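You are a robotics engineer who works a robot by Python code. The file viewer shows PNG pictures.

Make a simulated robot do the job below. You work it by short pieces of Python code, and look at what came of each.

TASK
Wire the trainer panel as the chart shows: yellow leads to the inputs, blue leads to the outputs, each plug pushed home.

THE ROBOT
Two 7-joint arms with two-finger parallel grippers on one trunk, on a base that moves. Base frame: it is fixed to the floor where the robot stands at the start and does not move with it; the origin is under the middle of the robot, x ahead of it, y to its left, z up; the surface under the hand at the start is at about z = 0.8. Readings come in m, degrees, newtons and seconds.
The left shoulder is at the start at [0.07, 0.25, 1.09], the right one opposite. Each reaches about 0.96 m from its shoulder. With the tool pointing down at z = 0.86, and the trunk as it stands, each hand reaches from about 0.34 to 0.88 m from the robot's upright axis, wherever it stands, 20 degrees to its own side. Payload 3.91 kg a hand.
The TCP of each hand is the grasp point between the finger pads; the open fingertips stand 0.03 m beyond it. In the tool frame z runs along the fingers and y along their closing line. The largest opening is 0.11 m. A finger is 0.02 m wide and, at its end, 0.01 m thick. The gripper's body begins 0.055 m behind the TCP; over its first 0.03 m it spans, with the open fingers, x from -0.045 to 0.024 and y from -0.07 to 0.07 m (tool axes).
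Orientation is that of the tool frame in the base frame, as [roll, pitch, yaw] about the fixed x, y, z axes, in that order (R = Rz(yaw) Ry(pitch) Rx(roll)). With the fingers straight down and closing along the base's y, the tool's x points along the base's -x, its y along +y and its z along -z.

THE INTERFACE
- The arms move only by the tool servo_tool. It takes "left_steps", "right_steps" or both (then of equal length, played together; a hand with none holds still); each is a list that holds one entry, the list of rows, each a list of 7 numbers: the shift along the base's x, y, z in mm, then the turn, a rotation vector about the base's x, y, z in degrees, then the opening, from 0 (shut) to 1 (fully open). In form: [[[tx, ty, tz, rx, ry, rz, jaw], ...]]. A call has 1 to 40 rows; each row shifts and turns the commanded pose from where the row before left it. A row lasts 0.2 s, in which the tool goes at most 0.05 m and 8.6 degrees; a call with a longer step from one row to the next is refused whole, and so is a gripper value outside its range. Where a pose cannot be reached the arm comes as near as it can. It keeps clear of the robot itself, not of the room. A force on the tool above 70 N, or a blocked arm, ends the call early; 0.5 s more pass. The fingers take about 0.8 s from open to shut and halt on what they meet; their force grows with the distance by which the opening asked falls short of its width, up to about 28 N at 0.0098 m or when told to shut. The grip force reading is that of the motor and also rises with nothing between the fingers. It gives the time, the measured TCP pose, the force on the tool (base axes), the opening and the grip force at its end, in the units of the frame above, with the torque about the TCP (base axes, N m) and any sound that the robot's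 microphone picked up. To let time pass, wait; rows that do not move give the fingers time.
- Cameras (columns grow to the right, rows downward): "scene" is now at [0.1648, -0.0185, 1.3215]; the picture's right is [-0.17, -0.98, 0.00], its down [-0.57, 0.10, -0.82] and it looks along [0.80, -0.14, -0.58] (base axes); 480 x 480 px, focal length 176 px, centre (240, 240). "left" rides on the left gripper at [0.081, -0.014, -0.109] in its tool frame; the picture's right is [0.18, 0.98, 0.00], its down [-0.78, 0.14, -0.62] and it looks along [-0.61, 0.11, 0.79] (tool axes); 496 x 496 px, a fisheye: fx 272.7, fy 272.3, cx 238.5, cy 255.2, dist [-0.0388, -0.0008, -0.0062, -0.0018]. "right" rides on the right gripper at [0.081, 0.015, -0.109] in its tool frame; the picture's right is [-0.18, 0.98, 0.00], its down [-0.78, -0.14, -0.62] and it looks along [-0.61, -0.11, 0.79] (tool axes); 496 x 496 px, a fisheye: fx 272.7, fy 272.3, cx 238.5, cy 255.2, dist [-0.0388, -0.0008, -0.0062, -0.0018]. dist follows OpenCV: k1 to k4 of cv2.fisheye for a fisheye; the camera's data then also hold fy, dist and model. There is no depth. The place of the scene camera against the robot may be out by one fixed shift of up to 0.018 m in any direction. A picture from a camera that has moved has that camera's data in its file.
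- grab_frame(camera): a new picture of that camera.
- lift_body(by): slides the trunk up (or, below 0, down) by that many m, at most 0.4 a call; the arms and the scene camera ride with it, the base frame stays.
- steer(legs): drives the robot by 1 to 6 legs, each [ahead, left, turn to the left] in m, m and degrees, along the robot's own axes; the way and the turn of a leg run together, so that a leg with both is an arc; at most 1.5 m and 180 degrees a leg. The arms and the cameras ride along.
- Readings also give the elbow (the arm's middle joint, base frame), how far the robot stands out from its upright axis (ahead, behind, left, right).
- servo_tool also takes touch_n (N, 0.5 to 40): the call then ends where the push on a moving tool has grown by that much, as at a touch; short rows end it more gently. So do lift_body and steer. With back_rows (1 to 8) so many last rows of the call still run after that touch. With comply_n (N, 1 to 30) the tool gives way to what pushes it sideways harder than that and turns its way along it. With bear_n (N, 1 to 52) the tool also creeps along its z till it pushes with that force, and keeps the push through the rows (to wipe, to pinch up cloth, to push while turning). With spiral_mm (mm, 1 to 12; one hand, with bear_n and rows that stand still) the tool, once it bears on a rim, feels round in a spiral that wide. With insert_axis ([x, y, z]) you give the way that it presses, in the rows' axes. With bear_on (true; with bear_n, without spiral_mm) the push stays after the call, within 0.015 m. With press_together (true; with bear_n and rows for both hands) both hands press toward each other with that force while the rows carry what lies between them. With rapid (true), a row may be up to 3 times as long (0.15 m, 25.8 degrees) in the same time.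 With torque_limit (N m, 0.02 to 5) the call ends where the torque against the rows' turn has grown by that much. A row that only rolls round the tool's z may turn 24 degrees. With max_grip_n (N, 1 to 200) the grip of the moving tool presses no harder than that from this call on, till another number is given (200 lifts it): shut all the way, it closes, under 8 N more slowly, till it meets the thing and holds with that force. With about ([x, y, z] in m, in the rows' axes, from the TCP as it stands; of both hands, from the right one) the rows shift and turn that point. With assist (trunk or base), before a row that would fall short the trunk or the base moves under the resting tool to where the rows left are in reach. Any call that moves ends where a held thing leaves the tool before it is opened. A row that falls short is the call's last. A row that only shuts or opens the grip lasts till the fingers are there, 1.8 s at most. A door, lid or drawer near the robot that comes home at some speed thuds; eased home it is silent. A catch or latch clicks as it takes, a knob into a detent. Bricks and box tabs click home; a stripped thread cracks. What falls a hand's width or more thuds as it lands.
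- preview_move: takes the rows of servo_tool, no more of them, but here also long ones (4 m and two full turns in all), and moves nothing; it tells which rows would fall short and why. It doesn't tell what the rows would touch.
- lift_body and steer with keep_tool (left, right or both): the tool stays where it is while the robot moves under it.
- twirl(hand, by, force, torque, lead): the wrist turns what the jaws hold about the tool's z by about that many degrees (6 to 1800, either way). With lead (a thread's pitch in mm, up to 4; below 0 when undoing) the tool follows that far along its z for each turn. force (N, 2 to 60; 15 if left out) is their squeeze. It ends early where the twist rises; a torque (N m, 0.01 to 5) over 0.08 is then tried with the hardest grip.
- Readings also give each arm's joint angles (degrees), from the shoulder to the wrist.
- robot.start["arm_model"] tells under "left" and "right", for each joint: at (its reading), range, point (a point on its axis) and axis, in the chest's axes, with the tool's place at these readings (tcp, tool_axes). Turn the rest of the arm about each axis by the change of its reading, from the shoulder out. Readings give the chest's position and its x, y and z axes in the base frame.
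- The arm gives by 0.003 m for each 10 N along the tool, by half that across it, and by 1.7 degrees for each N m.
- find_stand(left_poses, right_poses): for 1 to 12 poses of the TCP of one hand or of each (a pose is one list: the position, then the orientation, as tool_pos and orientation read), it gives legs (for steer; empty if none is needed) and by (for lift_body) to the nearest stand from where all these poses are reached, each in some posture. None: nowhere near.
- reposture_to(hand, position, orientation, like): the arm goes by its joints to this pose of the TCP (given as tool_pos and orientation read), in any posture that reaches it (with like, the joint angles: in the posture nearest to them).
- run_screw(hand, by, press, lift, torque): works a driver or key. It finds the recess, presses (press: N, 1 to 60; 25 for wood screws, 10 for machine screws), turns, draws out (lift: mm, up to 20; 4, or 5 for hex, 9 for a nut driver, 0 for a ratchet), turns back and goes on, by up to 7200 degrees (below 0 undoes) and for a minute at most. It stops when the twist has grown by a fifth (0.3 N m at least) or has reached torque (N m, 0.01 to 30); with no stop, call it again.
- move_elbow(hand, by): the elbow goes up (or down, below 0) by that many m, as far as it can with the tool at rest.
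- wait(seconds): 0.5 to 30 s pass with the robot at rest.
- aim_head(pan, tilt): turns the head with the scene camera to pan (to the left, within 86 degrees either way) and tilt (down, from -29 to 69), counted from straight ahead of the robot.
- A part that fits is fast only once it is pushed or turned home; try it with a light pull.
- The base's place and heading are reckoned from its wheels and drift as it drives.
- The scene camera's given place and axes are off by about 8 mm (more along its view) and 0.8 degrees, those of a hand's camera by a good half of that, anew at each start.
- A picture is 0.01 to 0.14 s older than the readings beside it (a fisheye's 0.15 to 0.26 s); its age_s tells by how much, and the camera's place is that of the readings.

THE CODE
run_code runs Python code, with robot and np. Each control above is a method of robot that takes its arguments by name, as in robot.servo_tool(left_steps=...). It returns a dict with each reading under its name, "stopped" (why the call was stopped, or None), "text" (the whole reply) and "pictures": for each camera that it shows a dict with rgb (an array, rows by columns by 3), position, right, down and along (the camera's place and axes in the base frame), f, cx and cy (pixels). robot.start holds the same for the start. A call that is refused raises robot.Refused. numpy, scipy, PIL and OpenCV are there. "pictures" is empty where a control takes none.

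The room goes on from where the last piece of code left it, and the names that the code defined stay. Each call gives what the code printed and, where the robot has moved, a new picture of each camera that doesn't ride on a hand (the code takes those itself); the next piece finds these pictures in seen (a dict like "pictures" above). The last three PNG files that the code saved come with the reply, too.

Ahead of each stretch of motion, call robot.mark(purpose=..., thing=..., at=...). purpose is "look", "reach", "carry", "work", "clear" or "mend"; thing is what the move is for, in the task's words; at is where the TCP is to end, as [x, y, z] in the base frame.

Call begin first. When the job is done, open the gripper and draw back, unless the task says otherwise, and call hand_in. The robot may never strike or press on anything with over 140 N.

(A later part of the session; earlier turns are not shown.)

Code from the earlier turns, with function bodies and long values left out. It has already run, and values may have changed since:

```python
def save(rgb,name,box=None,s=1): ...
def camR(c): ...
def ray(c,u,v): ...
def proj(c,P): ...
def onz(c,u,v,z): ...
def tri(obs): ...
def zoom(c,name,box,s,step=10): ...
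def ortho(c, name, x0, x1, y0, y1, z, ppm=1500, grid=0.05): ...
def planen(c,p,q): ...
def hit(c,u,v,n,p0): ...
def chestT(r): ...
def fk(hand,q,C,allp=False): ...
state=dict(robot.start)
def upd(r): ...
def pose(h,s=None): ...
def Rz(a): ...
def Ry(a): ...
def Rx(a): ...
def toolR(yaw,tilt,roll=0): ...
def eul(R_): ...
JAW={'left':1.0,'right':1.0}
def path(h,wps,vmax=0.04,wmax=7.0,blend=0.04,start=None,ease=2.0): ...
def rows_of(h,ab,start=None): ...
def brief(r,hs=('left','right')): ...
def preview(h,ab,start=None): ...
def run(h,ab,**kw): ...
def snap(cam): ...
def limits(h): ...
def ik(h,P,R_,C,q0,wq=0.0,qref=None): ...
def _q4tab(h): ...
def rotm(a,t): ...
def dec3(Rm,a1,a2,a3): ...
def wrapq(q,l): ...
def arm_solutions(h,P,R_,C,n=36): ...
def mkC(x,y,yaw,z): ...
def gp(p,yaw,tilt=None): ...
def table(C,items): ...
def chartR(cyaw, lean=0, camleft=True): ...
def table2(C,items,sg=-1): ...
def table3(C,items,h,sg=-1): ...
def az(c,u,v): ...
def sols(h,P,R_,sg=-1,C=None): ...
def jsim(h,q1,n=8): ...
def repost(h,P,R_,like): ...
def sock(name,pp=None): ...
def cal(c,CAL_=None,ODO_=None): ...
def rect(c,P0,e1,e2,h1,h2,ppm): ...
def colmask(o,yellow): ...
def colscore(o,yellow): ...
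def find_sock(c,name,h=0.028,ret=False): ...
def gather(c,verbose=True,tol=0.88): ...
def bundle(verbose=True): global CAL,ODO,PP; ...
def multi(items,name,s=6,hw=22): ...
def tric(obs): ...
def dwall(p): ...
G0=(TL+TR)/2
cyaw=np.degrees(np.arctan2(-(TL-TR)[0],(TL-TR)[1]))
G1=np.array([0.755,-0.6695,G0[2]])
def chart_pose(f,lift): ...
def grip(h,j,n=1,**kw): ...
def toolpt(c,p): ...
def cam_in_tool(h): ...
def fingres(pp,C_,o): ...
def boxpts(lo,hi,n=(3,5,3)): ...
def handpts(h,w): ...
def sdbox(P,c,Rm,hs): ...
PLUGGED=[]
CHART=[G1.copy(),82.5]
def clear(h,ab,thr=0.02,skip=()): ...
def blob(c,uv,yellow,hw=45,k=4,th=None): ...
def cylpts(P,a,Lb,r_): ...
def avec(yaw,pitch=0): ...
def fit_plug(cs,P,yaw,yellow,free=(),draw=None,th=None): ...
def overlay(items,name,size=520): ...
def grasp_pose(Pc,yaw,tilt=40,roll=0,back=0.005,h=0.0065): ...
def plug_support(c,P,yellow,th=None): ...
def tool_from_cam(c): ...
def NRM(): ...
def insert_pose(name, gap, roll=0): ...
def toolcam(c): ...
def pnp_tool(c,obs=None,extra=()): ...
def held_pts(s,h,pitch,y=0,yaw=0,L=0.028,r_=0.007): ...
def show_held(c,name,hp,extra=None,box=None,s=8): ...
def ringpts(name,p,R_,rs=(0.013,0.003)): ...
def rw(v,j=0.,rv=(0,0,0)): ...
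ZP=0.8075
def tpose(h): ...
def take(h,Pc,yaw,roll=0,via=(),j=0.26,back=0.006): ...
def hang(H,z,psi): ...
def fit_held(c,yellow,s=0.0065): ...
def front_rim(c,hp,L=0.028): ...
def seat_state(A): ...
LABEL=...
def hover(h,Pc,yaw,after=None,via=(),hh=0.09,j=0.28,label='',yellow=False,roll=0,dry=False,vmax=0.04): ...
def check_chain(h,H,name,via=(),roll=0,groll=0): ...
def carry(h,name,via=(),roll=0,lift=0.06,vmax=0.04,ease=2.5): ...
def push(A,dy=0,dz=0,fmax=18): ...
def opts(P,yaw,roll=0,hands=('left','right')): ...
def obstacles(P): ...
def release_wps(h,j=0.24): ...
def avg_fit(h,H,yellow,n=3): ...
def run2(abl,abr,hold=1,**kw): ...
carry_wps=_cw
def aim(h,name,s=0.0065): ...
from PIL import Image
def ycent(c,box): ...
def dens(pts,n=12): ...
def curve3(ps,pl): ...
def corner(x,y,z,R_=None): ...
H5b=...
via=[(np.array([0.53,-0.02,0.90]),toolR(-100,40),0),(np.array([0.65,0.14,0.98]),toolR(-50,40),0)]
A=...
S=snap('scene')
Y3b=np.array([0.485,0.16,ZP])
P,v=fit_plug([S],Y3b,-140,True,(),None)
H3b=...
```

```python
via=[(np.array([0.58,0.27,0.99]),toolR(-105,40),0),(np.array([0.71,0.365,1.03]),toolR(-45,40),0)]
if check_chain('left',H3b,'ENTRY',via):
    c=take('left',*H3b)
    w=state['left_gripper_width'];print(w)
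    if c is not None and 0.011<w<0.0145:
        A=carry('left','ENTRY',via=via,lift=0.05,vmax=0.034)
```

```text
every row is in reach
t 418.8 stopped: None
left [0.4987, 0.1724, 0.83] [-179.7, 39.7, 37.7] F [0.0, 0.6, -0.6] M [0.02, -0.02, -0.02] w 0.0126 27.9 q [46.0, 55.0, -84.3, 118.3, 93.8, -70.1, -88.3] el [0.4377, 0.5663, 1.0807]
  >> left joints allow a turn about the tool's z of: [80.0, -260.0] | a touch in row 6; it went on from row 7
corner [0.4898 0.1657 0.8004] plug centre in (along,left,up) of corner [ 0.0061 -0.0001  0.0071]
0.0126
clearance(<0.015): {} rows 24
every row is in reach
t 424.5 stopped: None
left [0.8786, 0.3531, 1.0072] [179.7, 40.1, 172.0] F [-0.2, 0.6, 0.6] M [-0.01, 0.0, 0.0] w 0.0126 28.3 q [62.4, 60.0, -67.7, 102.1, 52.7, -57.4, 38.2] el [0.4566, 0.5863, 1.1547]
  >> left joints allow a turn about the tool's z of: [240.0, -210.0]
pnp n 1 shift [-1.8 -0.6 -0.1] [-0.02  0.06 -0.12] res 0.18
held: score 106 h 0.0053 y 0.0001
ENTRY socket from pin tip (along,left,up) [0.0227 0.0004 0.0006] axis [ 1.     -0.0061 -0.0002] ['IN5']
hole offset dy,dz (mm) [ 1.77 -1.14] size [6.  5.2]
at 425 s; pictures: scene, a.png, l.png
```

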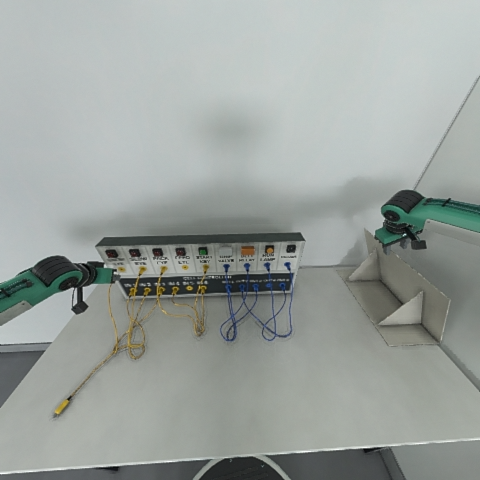

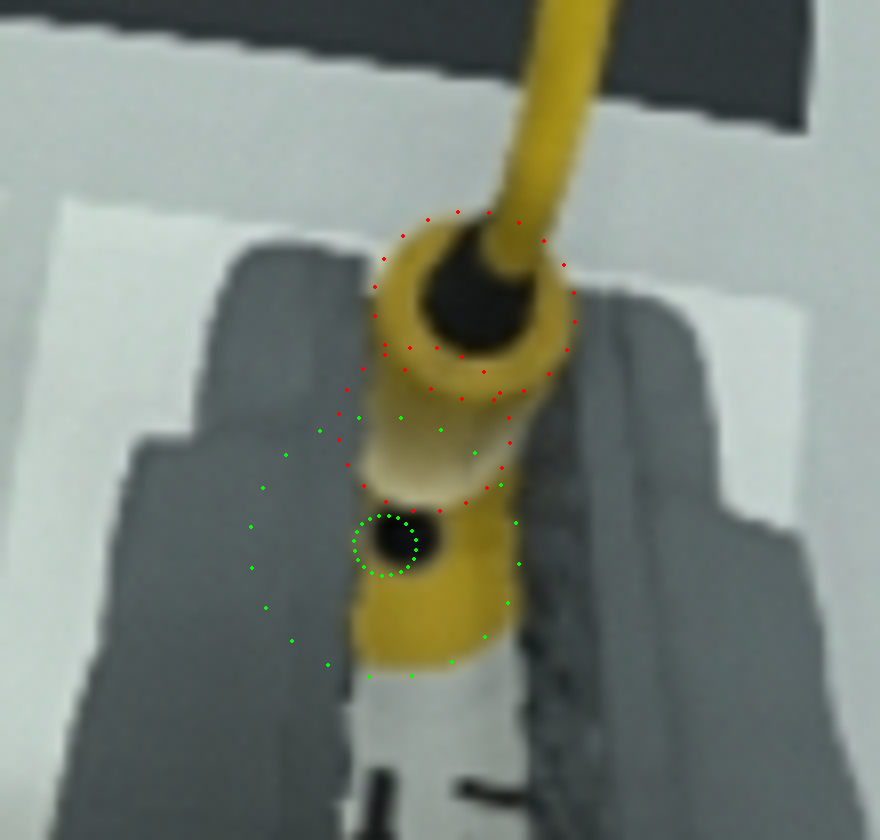

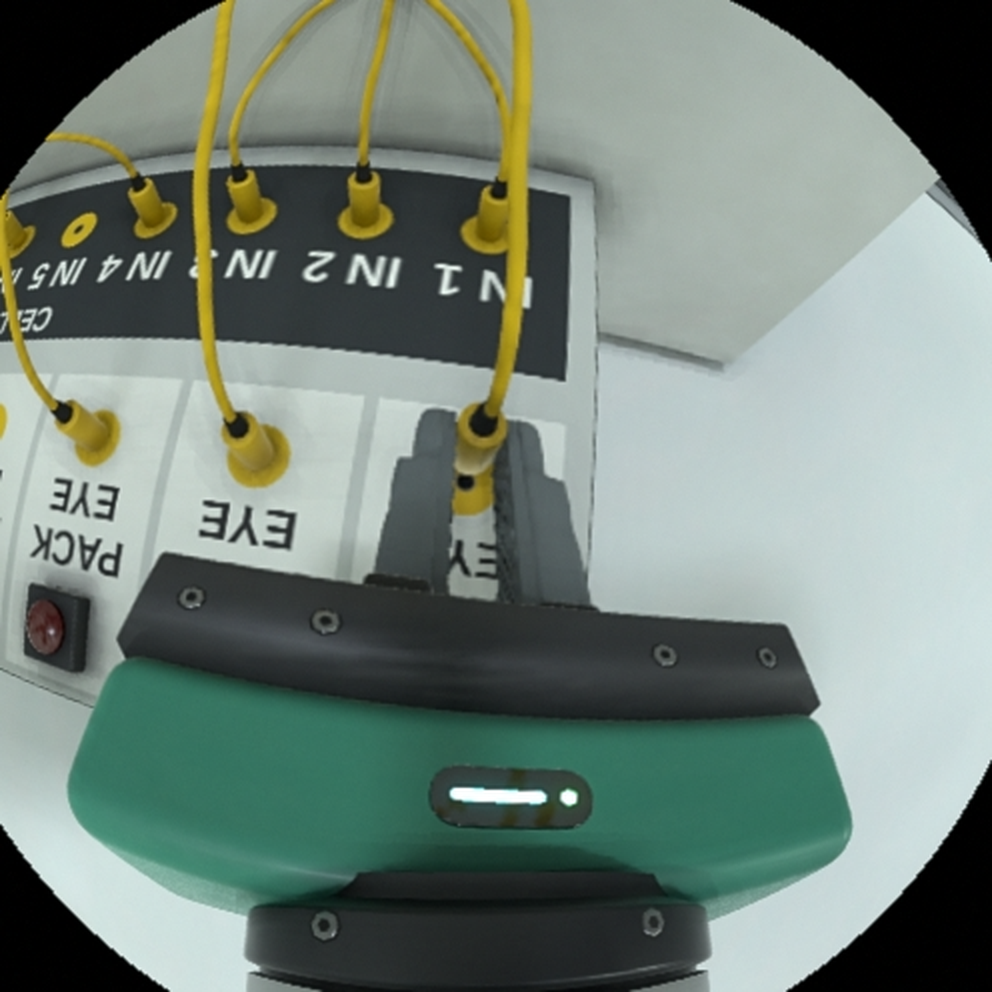

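```python
ok=push(A,dy=0.0018,dz=-0.001)
S=snap('scene');ortho(cal(S),'l.png',0.42,0.95,-0.05,0.55,ZP,1700)
```

```text
t 429.0 stopped: None
left [0.9109, 0.3507, 1.0081] [179.5, 40.2, 172.3] F [2.1, 0.1, -1.0] M [-0.01, -0.04, 0.04] w 0.0126 27.5 q [63.4, 55.9, -67.6, 95.8, 53.1, -56.9, 35.6] el [0.4789, 0.5711, 1.1486]
  >> left joints allow a turn about the tool's z of: [220.0, -210.0] | a touch in row 17; it went on from row 20 | heard: snap
pnp n 1 shift [-1.4 -0.5 -0. ] [-0.02  0.05 -0.09] res 0.16
  socket from plug centre [ 0.0157 -0.0019  0.0006] F (pull+,left,up) [ 2.1  0.4 -1. ]
SEATED
at 429 s; pictures: scene, a.png, l.png
```

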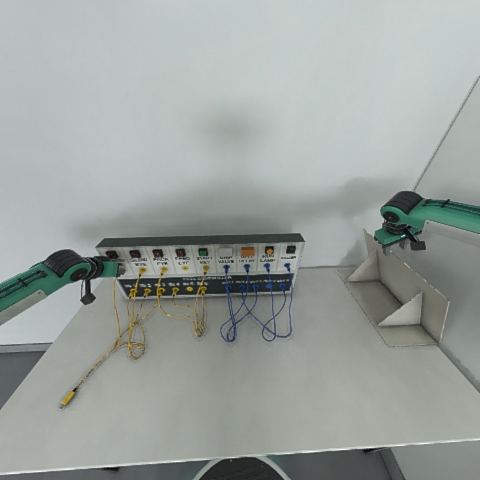

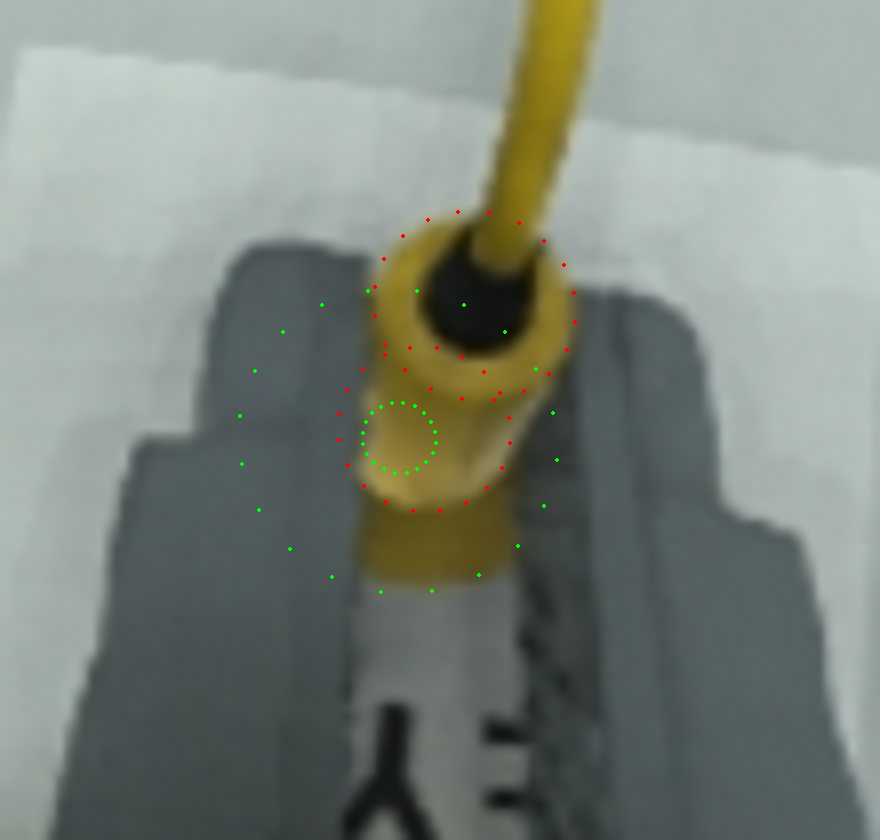

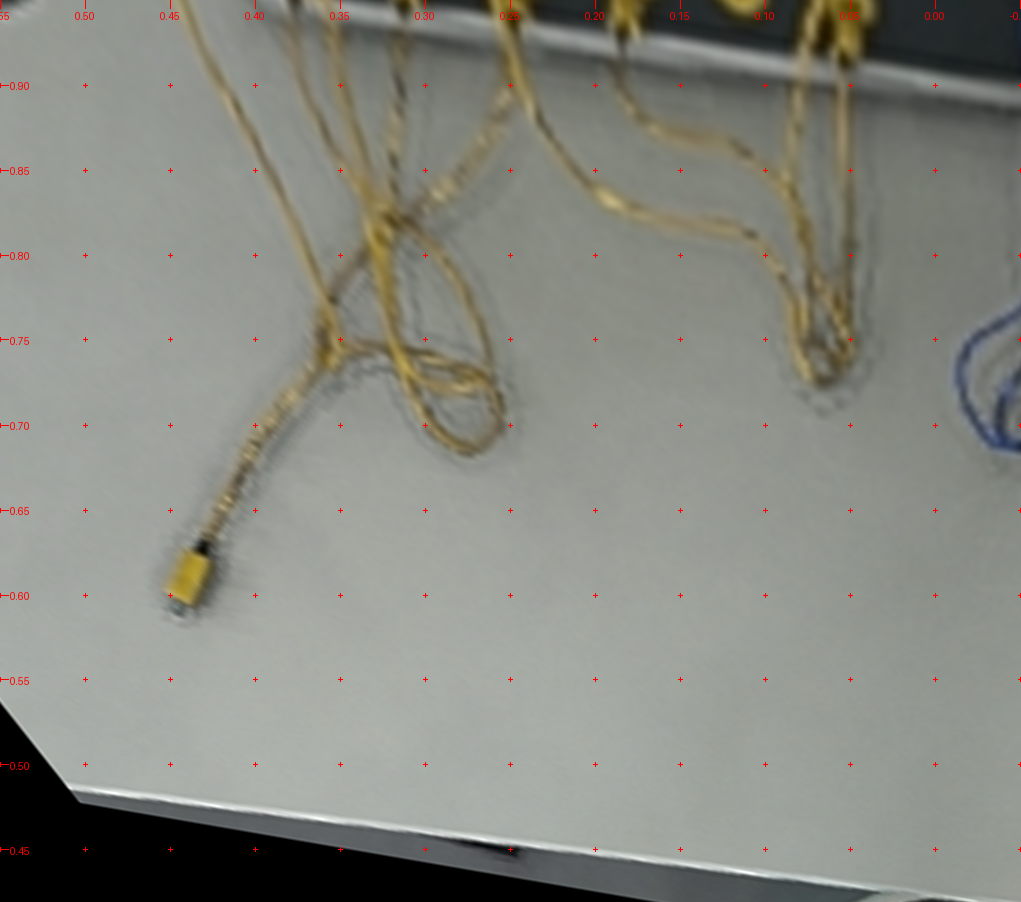

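```python
h='left'
Y2b=np.array([0.612,0.44,ZP]);P,v=fit_plug([S],Y2b,157,True,(),None);print(P,v['yaw']);Y2b=P;yw2=v['yaw']
opts(P,yw2,hands=('left',))
p,R_=pose('left');q0=np.array(state['left_joint angles'])
Pr=p-NRM()*0.15+[0,0.05,0.07]
ss=sols('left',Pr,R_,-1);q1=min(ss,key=lambda x:np.abs(x[1]-q0).sum())[1];print(q1.round(0))
Pg,Rg=grasp_pose(Y2b,yw2,40,0,back=0.006)
for sg in(1,-1):
    s=sols('left',Pg+[0,0,0.10],Rg,sg);print([(round(x[0]),x[1].round(0)) for x in s[:3]])
s=sols('left',Pg+[0,0,0.10],Rg,1);q2=s[0][1]
ab=[]
for f in np.linspace(0,1,13):
    P_,Rr,ps=fk('left',q1+(q2-q1)*f,chestT(state),True);ab.append((P_,Rr,0.28));print('  tip',(P_+Rr[:,2]*.03).round(2),'cam',(P_+Rr@np.array([0.081,-0.014,-0.109])).round(2),'wrist',ps[5].round(2))
clear('left',ab,0.08)
```

```text
[0.6107 0.4391 0.8075] 158.97985796725888
[0.611 0.439 0.808] 158.97985796725888
    l-1 m7 [  76   55 -112   91   92  -94 -164] el[0.49 0.57 1.19]
    l+1 m20 [  76   55 -112   91  -88   94   16] el[0.49 0.57 1.19]
[ 72.  82. -75. 120.  63. -55.  38.]
[(15, array([  93.,   59., -121.,   99.,  -81.,  100.,   17.])), (10, array([ 103.,   54., -137.,   99.,  -75.,   92.,   16.])), (8, array([  79.,   62., -102.,   99.,  -87.,  107.,   18.]))]
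[(9, array([  93.,   59., -121.,   99.,   99., -100., -163.])), (8, array([  79.,   62., -102.,   99.,   93., -107., -162.])), (8, array([ 103.,   54., -137.,   99.,  105.,  -92., -164.]))]
  tip [0.78 0.42 1.06] cam [0.63 0.42 1.11] wrist [0.64 0.43 1.22]
  tip [0.83 0.4  1.08] cam [0.67 0.43 1.09] wrist [0.65 0.43 1.21]
  tip [0.85 0.37 1.1 ] cam [0.7  0.42 1.09] wrist [0.66 0.43 1.19]
  tip [0.87 0.33 1.12] cam [0.73 0.42 1.08] wrist [0.67 0.42 1.18]
  tip [0.86 0.29 1.13] cam [0.76 0.41 1.08] wrist [0.68 0.42 1.17]
  tip [0.83 0.25 1.12] cam [0.78 0.39 1.08] wrist [0.69 0.41 1.15]
  tip [0.8  0.21 1.09] cam [0.78 0.37 1.07] wrist [0.7  0.41 1.14]
  tip [0.75 0.2  1.05] cam [0.79 0.36 1.06] wrist [0.71 0.4  1.13]
  tip [0.71 0.21 1.  ] cam [0.78 0.35 1.04] wrist [0.71 0.4  1.12]
  tip [0.67 0.24 0.96] cam [0.78 0.34 1.02] wrist [0.72 0.39 1.1 ]
  tip [0.63 0.3  0.92] cam [0.77 0.35 0.99] wrist [0.73 0.39 1.09]
  tip [0.62 0.37 0.9 ] cam [0.76 0.37 0.97] wrist [0.74 0.39 1.08]
  tip [0.61 0.44 0.91] cam [0.76 0.4  0.96] wrist [0.74 0.39 1.08]
clearance(<0.08): {('finger', 'lamps'): (0.0592, 3), ('finger', 'panel'): (0.0743, 3), ('cam', 'plugs'): (0.072, 10)} rows 13
at 429 s; pictures: none, as the robot has not moved
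```

```python
Pr=p-NRM()*0.18+[0,0.06,0.06]
JAW[h]=0.24;ab=path(h,release_wps(h)[:1]+[(Pr,R_,0.28)]);JAW[h]=0
pv=preview(h,ab)
if 'every row is in reach' in pv['text']:
    robot.mark(purpose='clear',thing='plug in '+LABEL['ENTRY'],at=[float(x) for x in Pr])
    grip(h,0.24)
    run2(path(h,release_wps(h)[:1]+[(Pr,R_,0.28)]),None,hold=0)
    robot.mark(purpose='reach',thing='free plug of the IN 2 lead',at=[float(x) for x in Pg])
    repost(h,Pg+[0,0,0.10],Rg,q2)
    upd(robot.wait(seconds=0.5))
    c=snap(h);save(c['rgb'],'l.png',None,2)
    P,v=fit_plug([c],Y2b,yw2,True,(),'a.png');print('plug',P,round(v['yaw'],1),'rms',round(v['rms'],2))
    H2b=(P,v['yaw'])
```

```text
every row is in reach
t 429.6 stopped: None
left [0.9109, 0.3515, 1.0089] [179.6, 40.1, 172.3] F [-0.5, -0.2, 0.0] M [-0.04, 0.02, 0.02] w 0.0268 0.0 q [63.4, 56.0, -67.6, 95.9, 53.1, -57.0, 35.6] el [0.4762, 0.5719, 1.1504]
  >> left joints allow a turn about the tool's z of: [220.0, -210.0]
t 431.6 stopped: None
left [0.7336, 0.4338, 1.0683] [179.6, 40.2, 172.3] F [0.7, 0.4, 0.8] M [-0.01, 0.03, 0.02] w 0.0308 0.1 q [57.4, 87.0, -62.9, 123.2, 62.4, -52.1, 37.0] el [0.2991, 0.6477, 1.2388]
  >> left joints allow a turn about the tool's z of: [210.0, -130.0]
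t 435.5 stopped: None
left [0.6275, 0.4333, 0.9309] [-179.8, 39.8, -20.6] F [0.2, 0.9, 1.9] M [-0.02, -0.02, -0.02] w 0.0308 0.1 q [91.8, 60.0, -119.0, 100.1, -81.5, 100.6, 18.0] el [0.475, 0.5901, 1.2479]
plug [0.6117 0.4422 0.8075] 155.2 rms 0.58
at 436 s; pictures: scene, l.png, a.png
```

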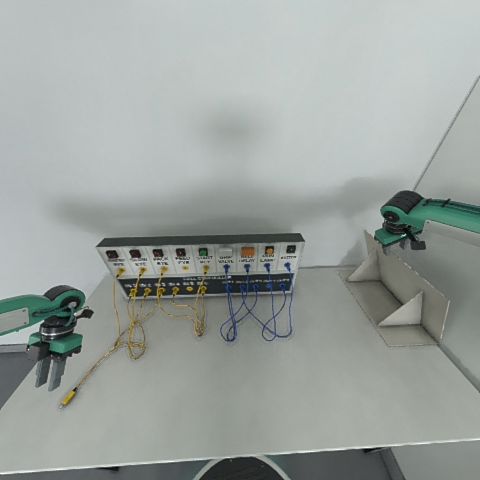

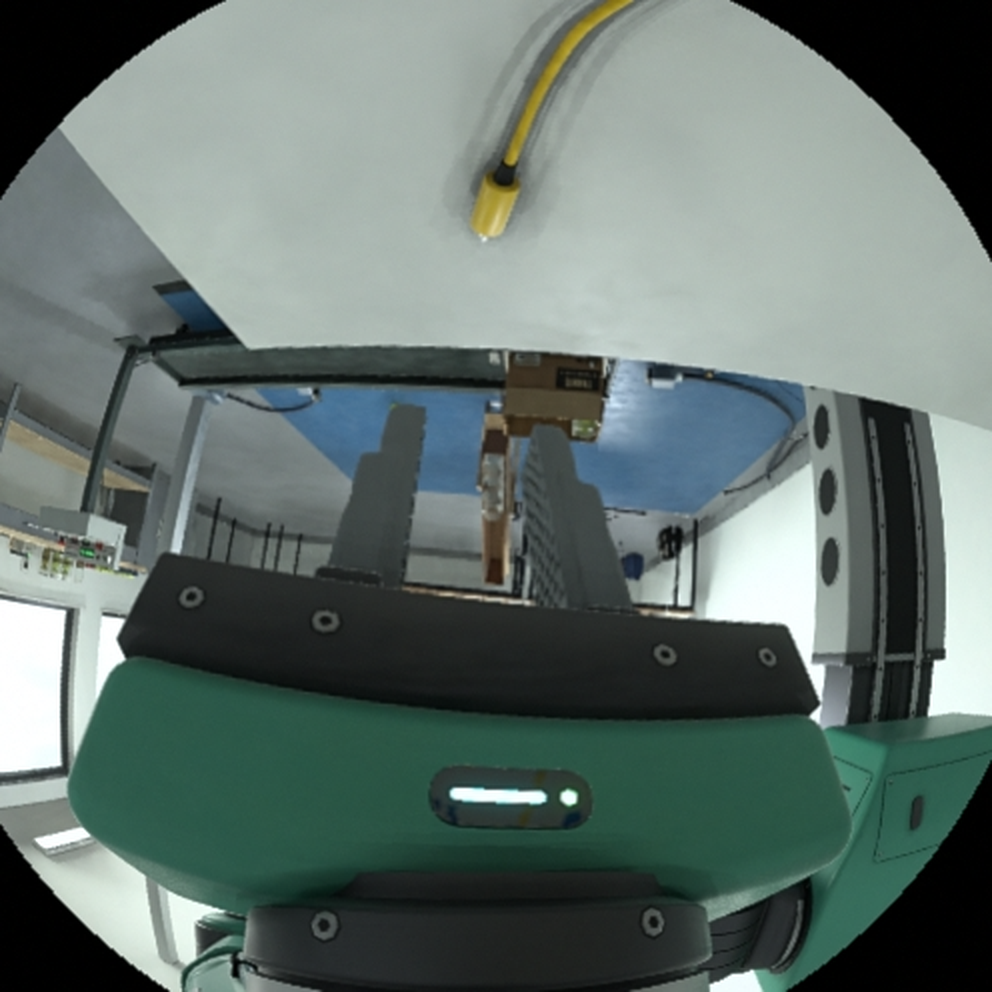

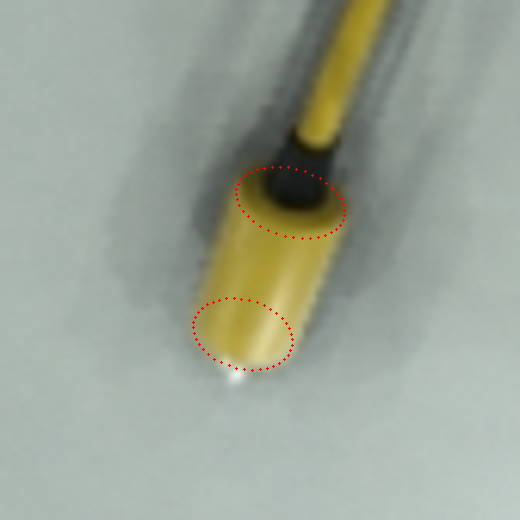

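```python
via=[(np.array([0.61,0.42,0.97]),toolR(140,40),0),(np.array([0.63,0.32,1.03]),toolR(85,40),0),(np.array([0.69,0.18,1.04]),toolR(30,40),0)]
if check_chain('left',H2b,'FEED',via):
    c=take('left',*H2b)
    w=state['left_gripper_width'];print(w)
    if c is not None and 0.011<w<0.0145:
        p,R_=pose('left');ab=path('left',carry_wps(p,R_,'FEED',via,0,0.05),vmax=0.034,ease=2.5)
        clear('left',ab[2:],0.015);pv=preview('left',ab)
        if 'every row is in reach' in pv['text']:
            robot.mark(purpose='carry',thing='yellow plug to '+LABEL['FEED'],at=[float(x) for x in ab[-1][0]])
            run2(ab,None)
            A=aim('left','FEED')
```

```text
every row is in reach
t 440.2 stopped: None
left [0.6263, 0.4345, 0.8301] [179.8, 40.4, -25.2] F [-0.1, 0.0, -0.1] M [-0.01, 0.01, 0.0] w 0.0126 27.6 q [81.1, 54.2, -120.3, 92.0, -87.2, 91.8, 13.3] el [0.5036, 0.5654, 1.1994]
  >> left joints allow a turn about the tool's z of: [180.0, -160.0] | a touch in row 5; it went on from row 7
corner [0.6158 0.4405 0.8008] plug centre in (along,left,up) of corner [0.0044 0.0001 0.0067]
0.0126
clearance(<0.015): {} rows 28
every row is in reach
t 446.7 stopped: None
left [0.8456, 0.1087, 1.0071] [-179.7, 39.5, 172.9] F [0.0, -0.3, 0.1] M [0.02, -0.01, 0.04] w 0.0126 28.2 q [103.2, 30.0, -121.5, 107.7, -131.8, 54.4, -89.0] el [0.6069, 0.4376, 1.3239]
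  >> left joints allow a turn about the tool's z of: [100.0, -320.0]
pnp n 2 shift [-0.6 -2.1  0.9] [-0.13  0.04 -0.01] res 0.19
held: score 96 h 0.0044 y 0.0001
FEED socket from pin tip (along,left,up) [0.0229 0.0023 0.0013] axis [ 1.      0.0055 -0.0082] ['START', 'IN5']
hole offset dy,dz (mm) [ 0.6  -0.41] size [6.  5.6]
at 447 s; pictures: scene, a.png, l.png
```

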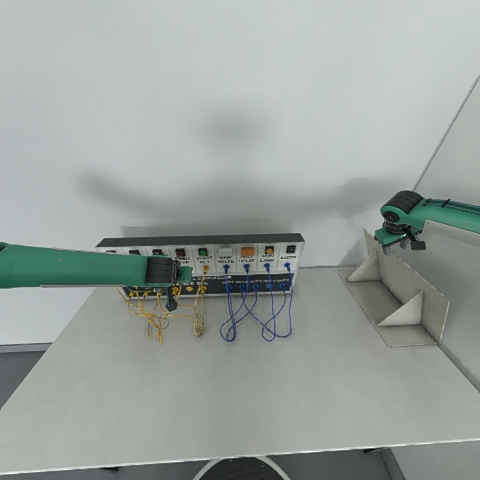

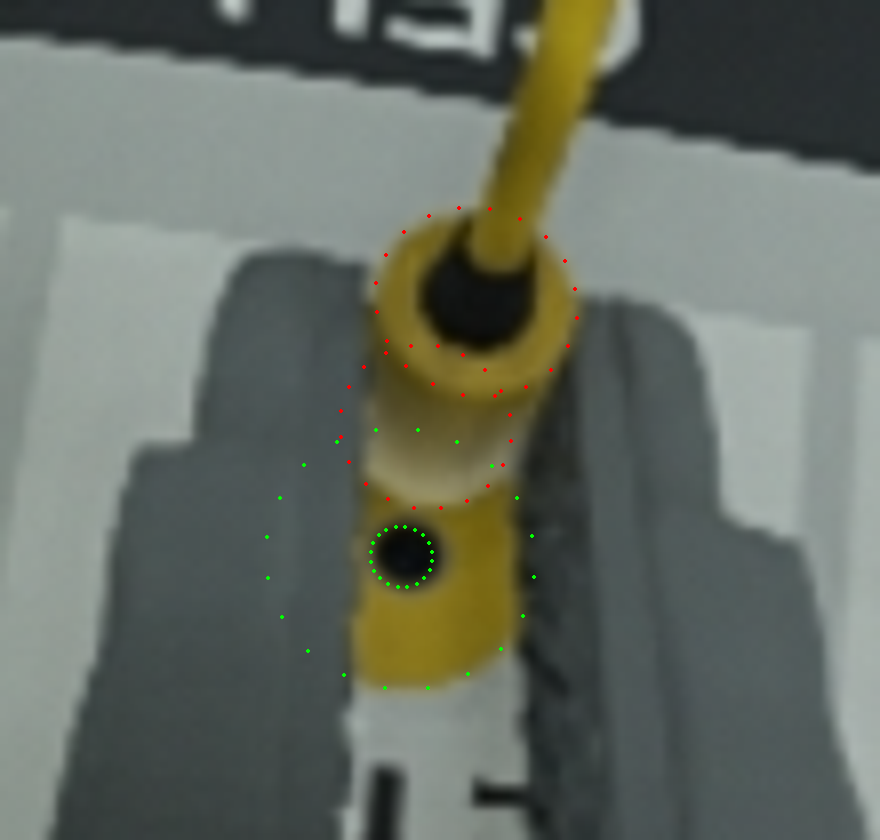

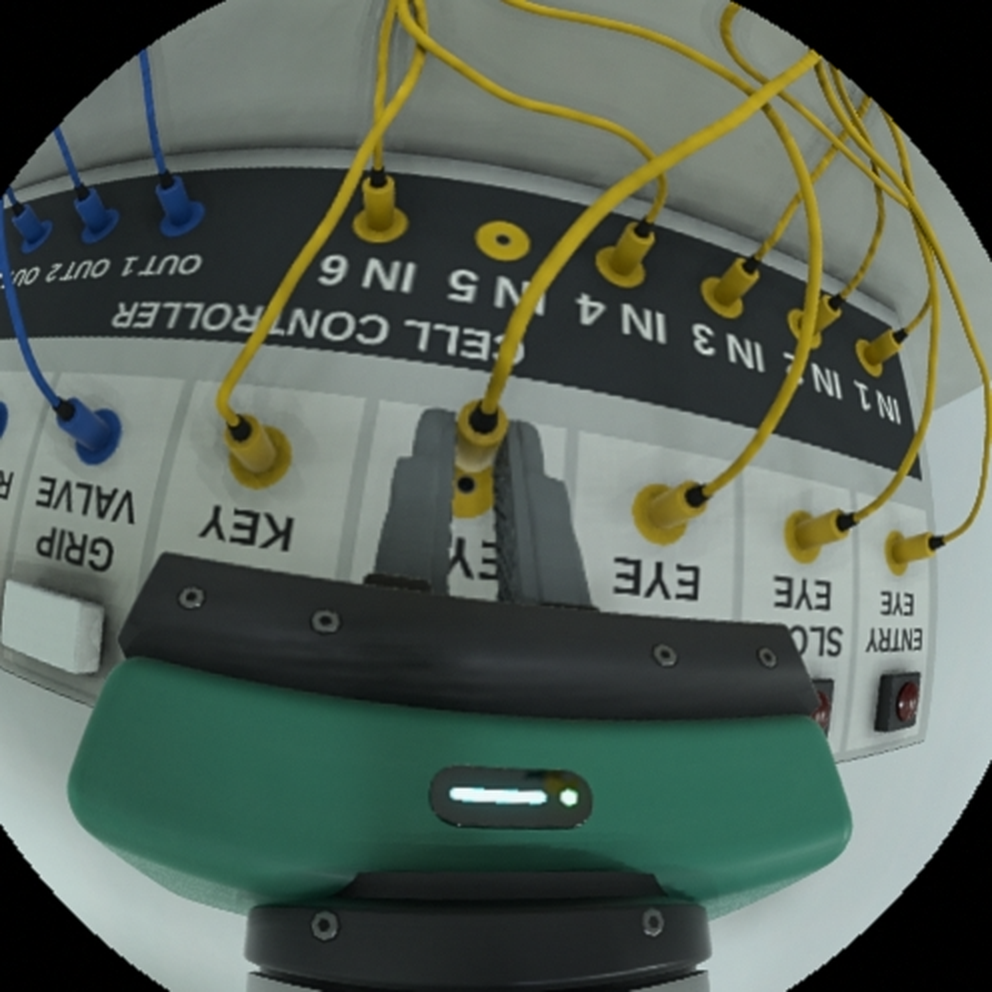

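```python
ok=push(A,dy=0.0005,dz=-0.0003)
print(PLUGGED)
```

```text
t 452.7 stopped: None
left [0.8818, 0.1073, 1.0084] [-179.9, 39.6, 172.7] F [1.3, -0.1, -1.0] M [0.02, 0.0, -0.01] w 0.0126 28.2 q [102.5, 28.1, -120.9, 101.0, -128.6, 51.5, -93.7] el [0.6141, 0.4225, 1.3174]
  >> left joints allow a turn about the tool's z of: [100.0, -320.0] | a touch in row 18; it went on from row 20 | heard: snap
pnp n 1 shift [-0.5 -2.1 -0.4] [-0.06  0.03 -0.01] res 0.09
  socket from plug centre [ 0.0127 -0.0004  0.001 ] F (pull+,left,up) [ 1.3  0.1 -1. ]
SEATED
['OUT5', 'OUT3', 'OUT2', 'OUT1', 'RUN', 'BUZZ', 'GRIP', 'BELT', 'IN3', 'IN2', 'IN1', 'SLOW', 'IN4', 'IN6', 'START', 'PACK', 'ENTRY', 'FEED']
at 453 s; pictures: scene, a.png
```

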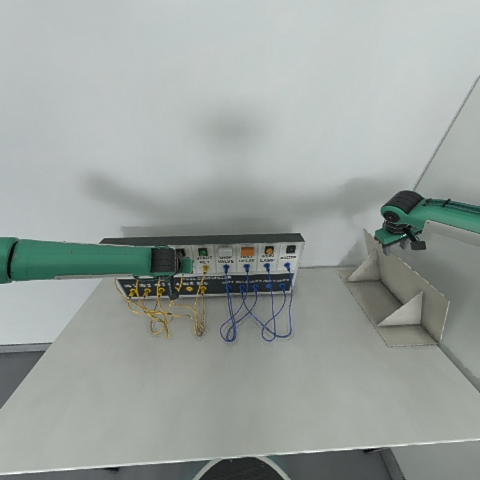

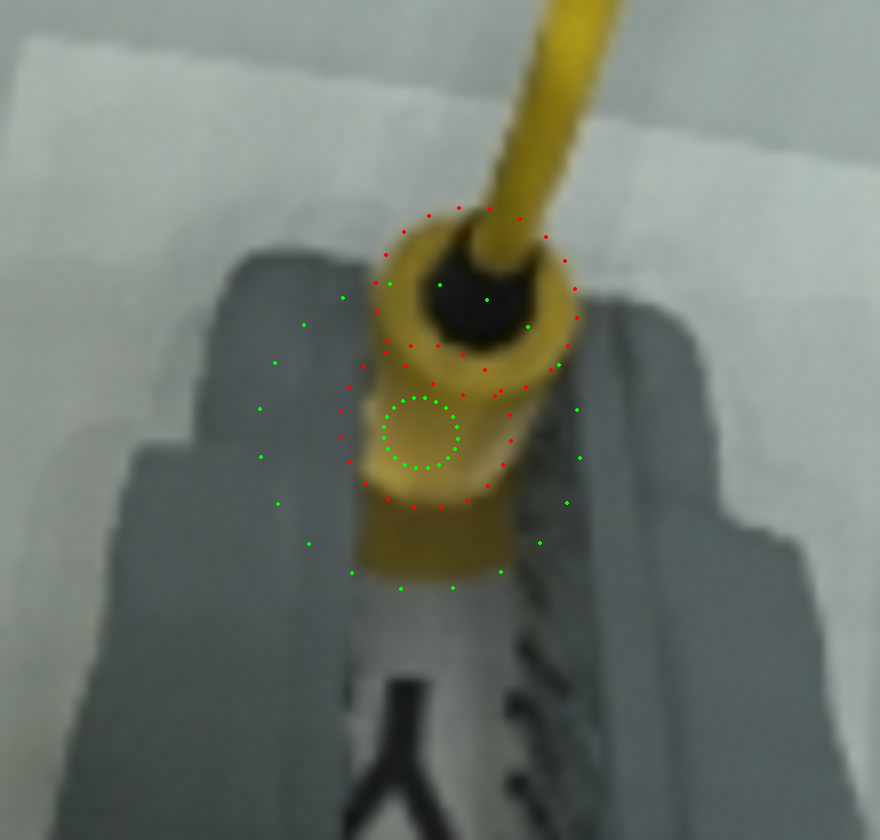

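```python
h='left';PL=np.array([0.60,0.22,1.06])
JAW[h]=0.24;ab=path(h,release_wps(h)+[(PL,toolR(-42,40),0.6)],vmax=0.035,wmax=6);JAW[h]=0
clear(h,ab[2:],0.02);pv=preview(h,ab)
if 'every row is in reach' in pv['text']:
    robot.mark(purpose='clear',thing='plug in '+LABEL['FEED'],at=[float(x) for x in PL])
    grip(h,0.24);run2(ab,None)
    cl=snap('left');save(cl['rgb'],'l.png',None,2)
cr=snap('right');save(cr['rgb'],'r.png',None,2)
print(CHART,G0,G1,cyaw)
```

```text
clearance(<0.02): {} rows 10
left hand would fall short: row 10, 11, 12 (row 10: joint 4 at its end (1 is at the shoulder); short by 0.008 m and 1.0 degrees; the last pose is in reach with the trunk moved by 0.1 m; with assist the robot looks for a place from which the rows are in reach)
[array([ 0.755 , -0.6695,  1.0642]), 82.5] [ 0.7145 -0.2836  1.0642] [ 0.755  -0.6695  1.0642] -10.041180547214852
at 453 s; pictures: scene, r.png
```

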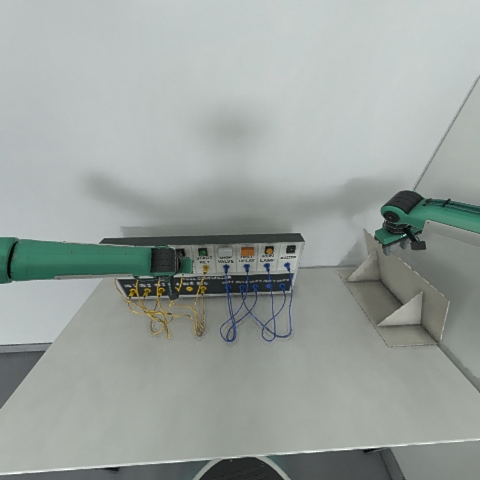

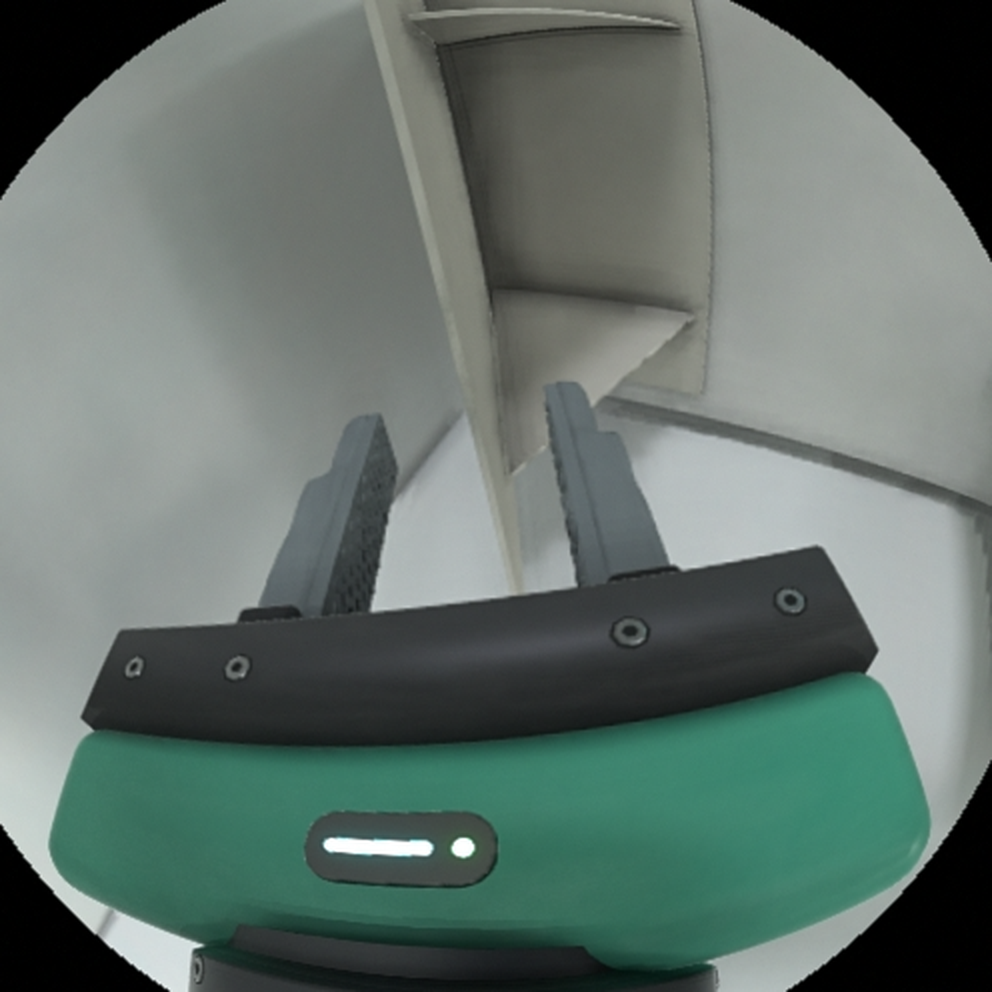

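```python
PL=np.array([0.68,0.22,1.06])
JAW[h]=0.24;ab=path(h,release_wps(h)+[(PL,toolR(-45,40),0.6)],vmax=0.035,wmax=6);JAW[h]=0
clear(h,ab[2:],0.02);pv=preview(h,ab)
if 'every row is in reach' in pv['text']:
    robot.mark(purpose='clear',thing='plug in '+LABEL['FEED'],at=[float(x) for x in PL])
    grip(h,0.24);run2(ab,None)
    cl=snap('left');save(cl['rgb'],'l.png',None,2)
S=snap('scene');zoom(S,'z.png',(85,220,325,360),5)
```

```text
clearance(<0.02): {} rows 10
every row is in reach
t 453.3 stopped: None
left [0.8809, 0.1068, 1.0076] [-179.9, 39.6, 172.7] F [-0.2, 0.3, 0.7] M [-0.02, 0.04, 0.01] w 0.0267 0.0 q [102.5, 28.2, -121.0, 101.1, -128.6, 51.5, -93.8] el [0.6141, 0.4225, 1.3174]
  >> left joints allow a turn about the tool's z of: [100.0, -320.0]
t 456.6 stopped: None
left [0.6802, 0.2206, 1.0605] [180.0, 40.4, 135.0] F [0.2, 0.0, -0.4] M [0.0, -0.01, 0.0] w 0.0658 0.0 q [114.4, 68.7, -125.8, 134.3, -112.1, 37.5, -150.5] el [0.411, 0.618, 1.3052]
  >> left joints allow a turn about the tool's z of: [30.0, -330.0]
at 457 s; pictures: scene, l.png, z.png
```

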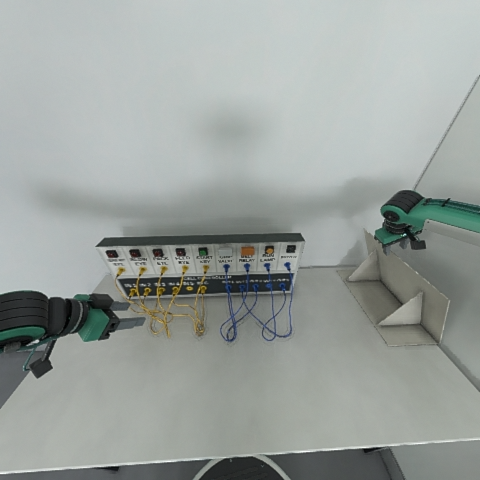

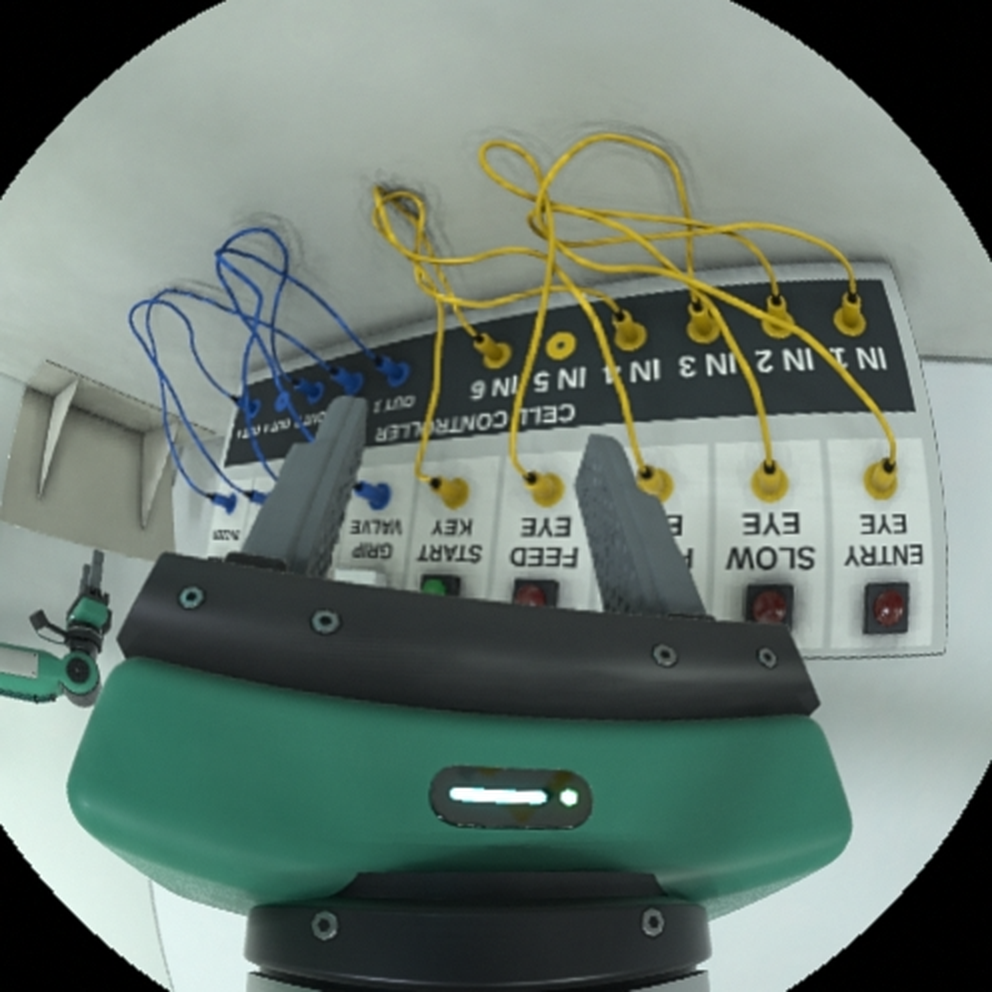

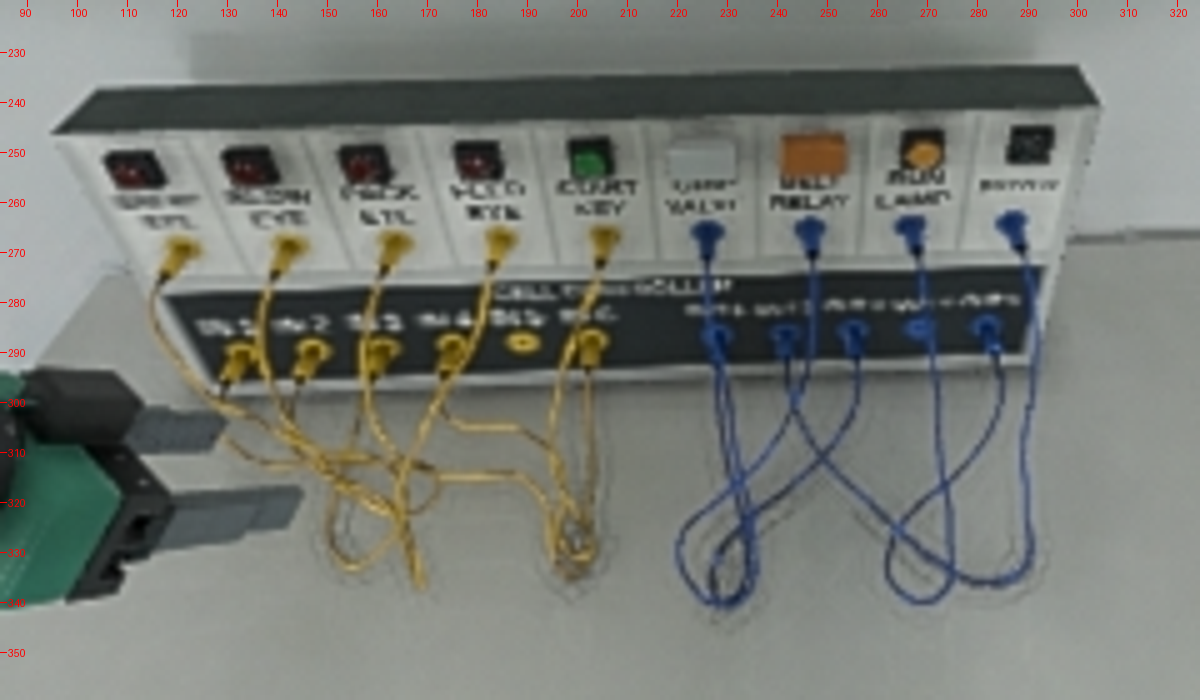

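```python
ims=np.mean([snap('left')['rgb'].astype(float) for _ in range(6)],0).astype(np.uint8)
Image.fromarray(ims[55:175,225:365]).resize((1260,1080),Image.LANCZOS).rotate(180).save('z.png')
s0=robot.start['pictures']['scene'];save(s0['rgb'],'s.png',None,2)
```

```text
at 457 s; pictures: z.png, s.png
```

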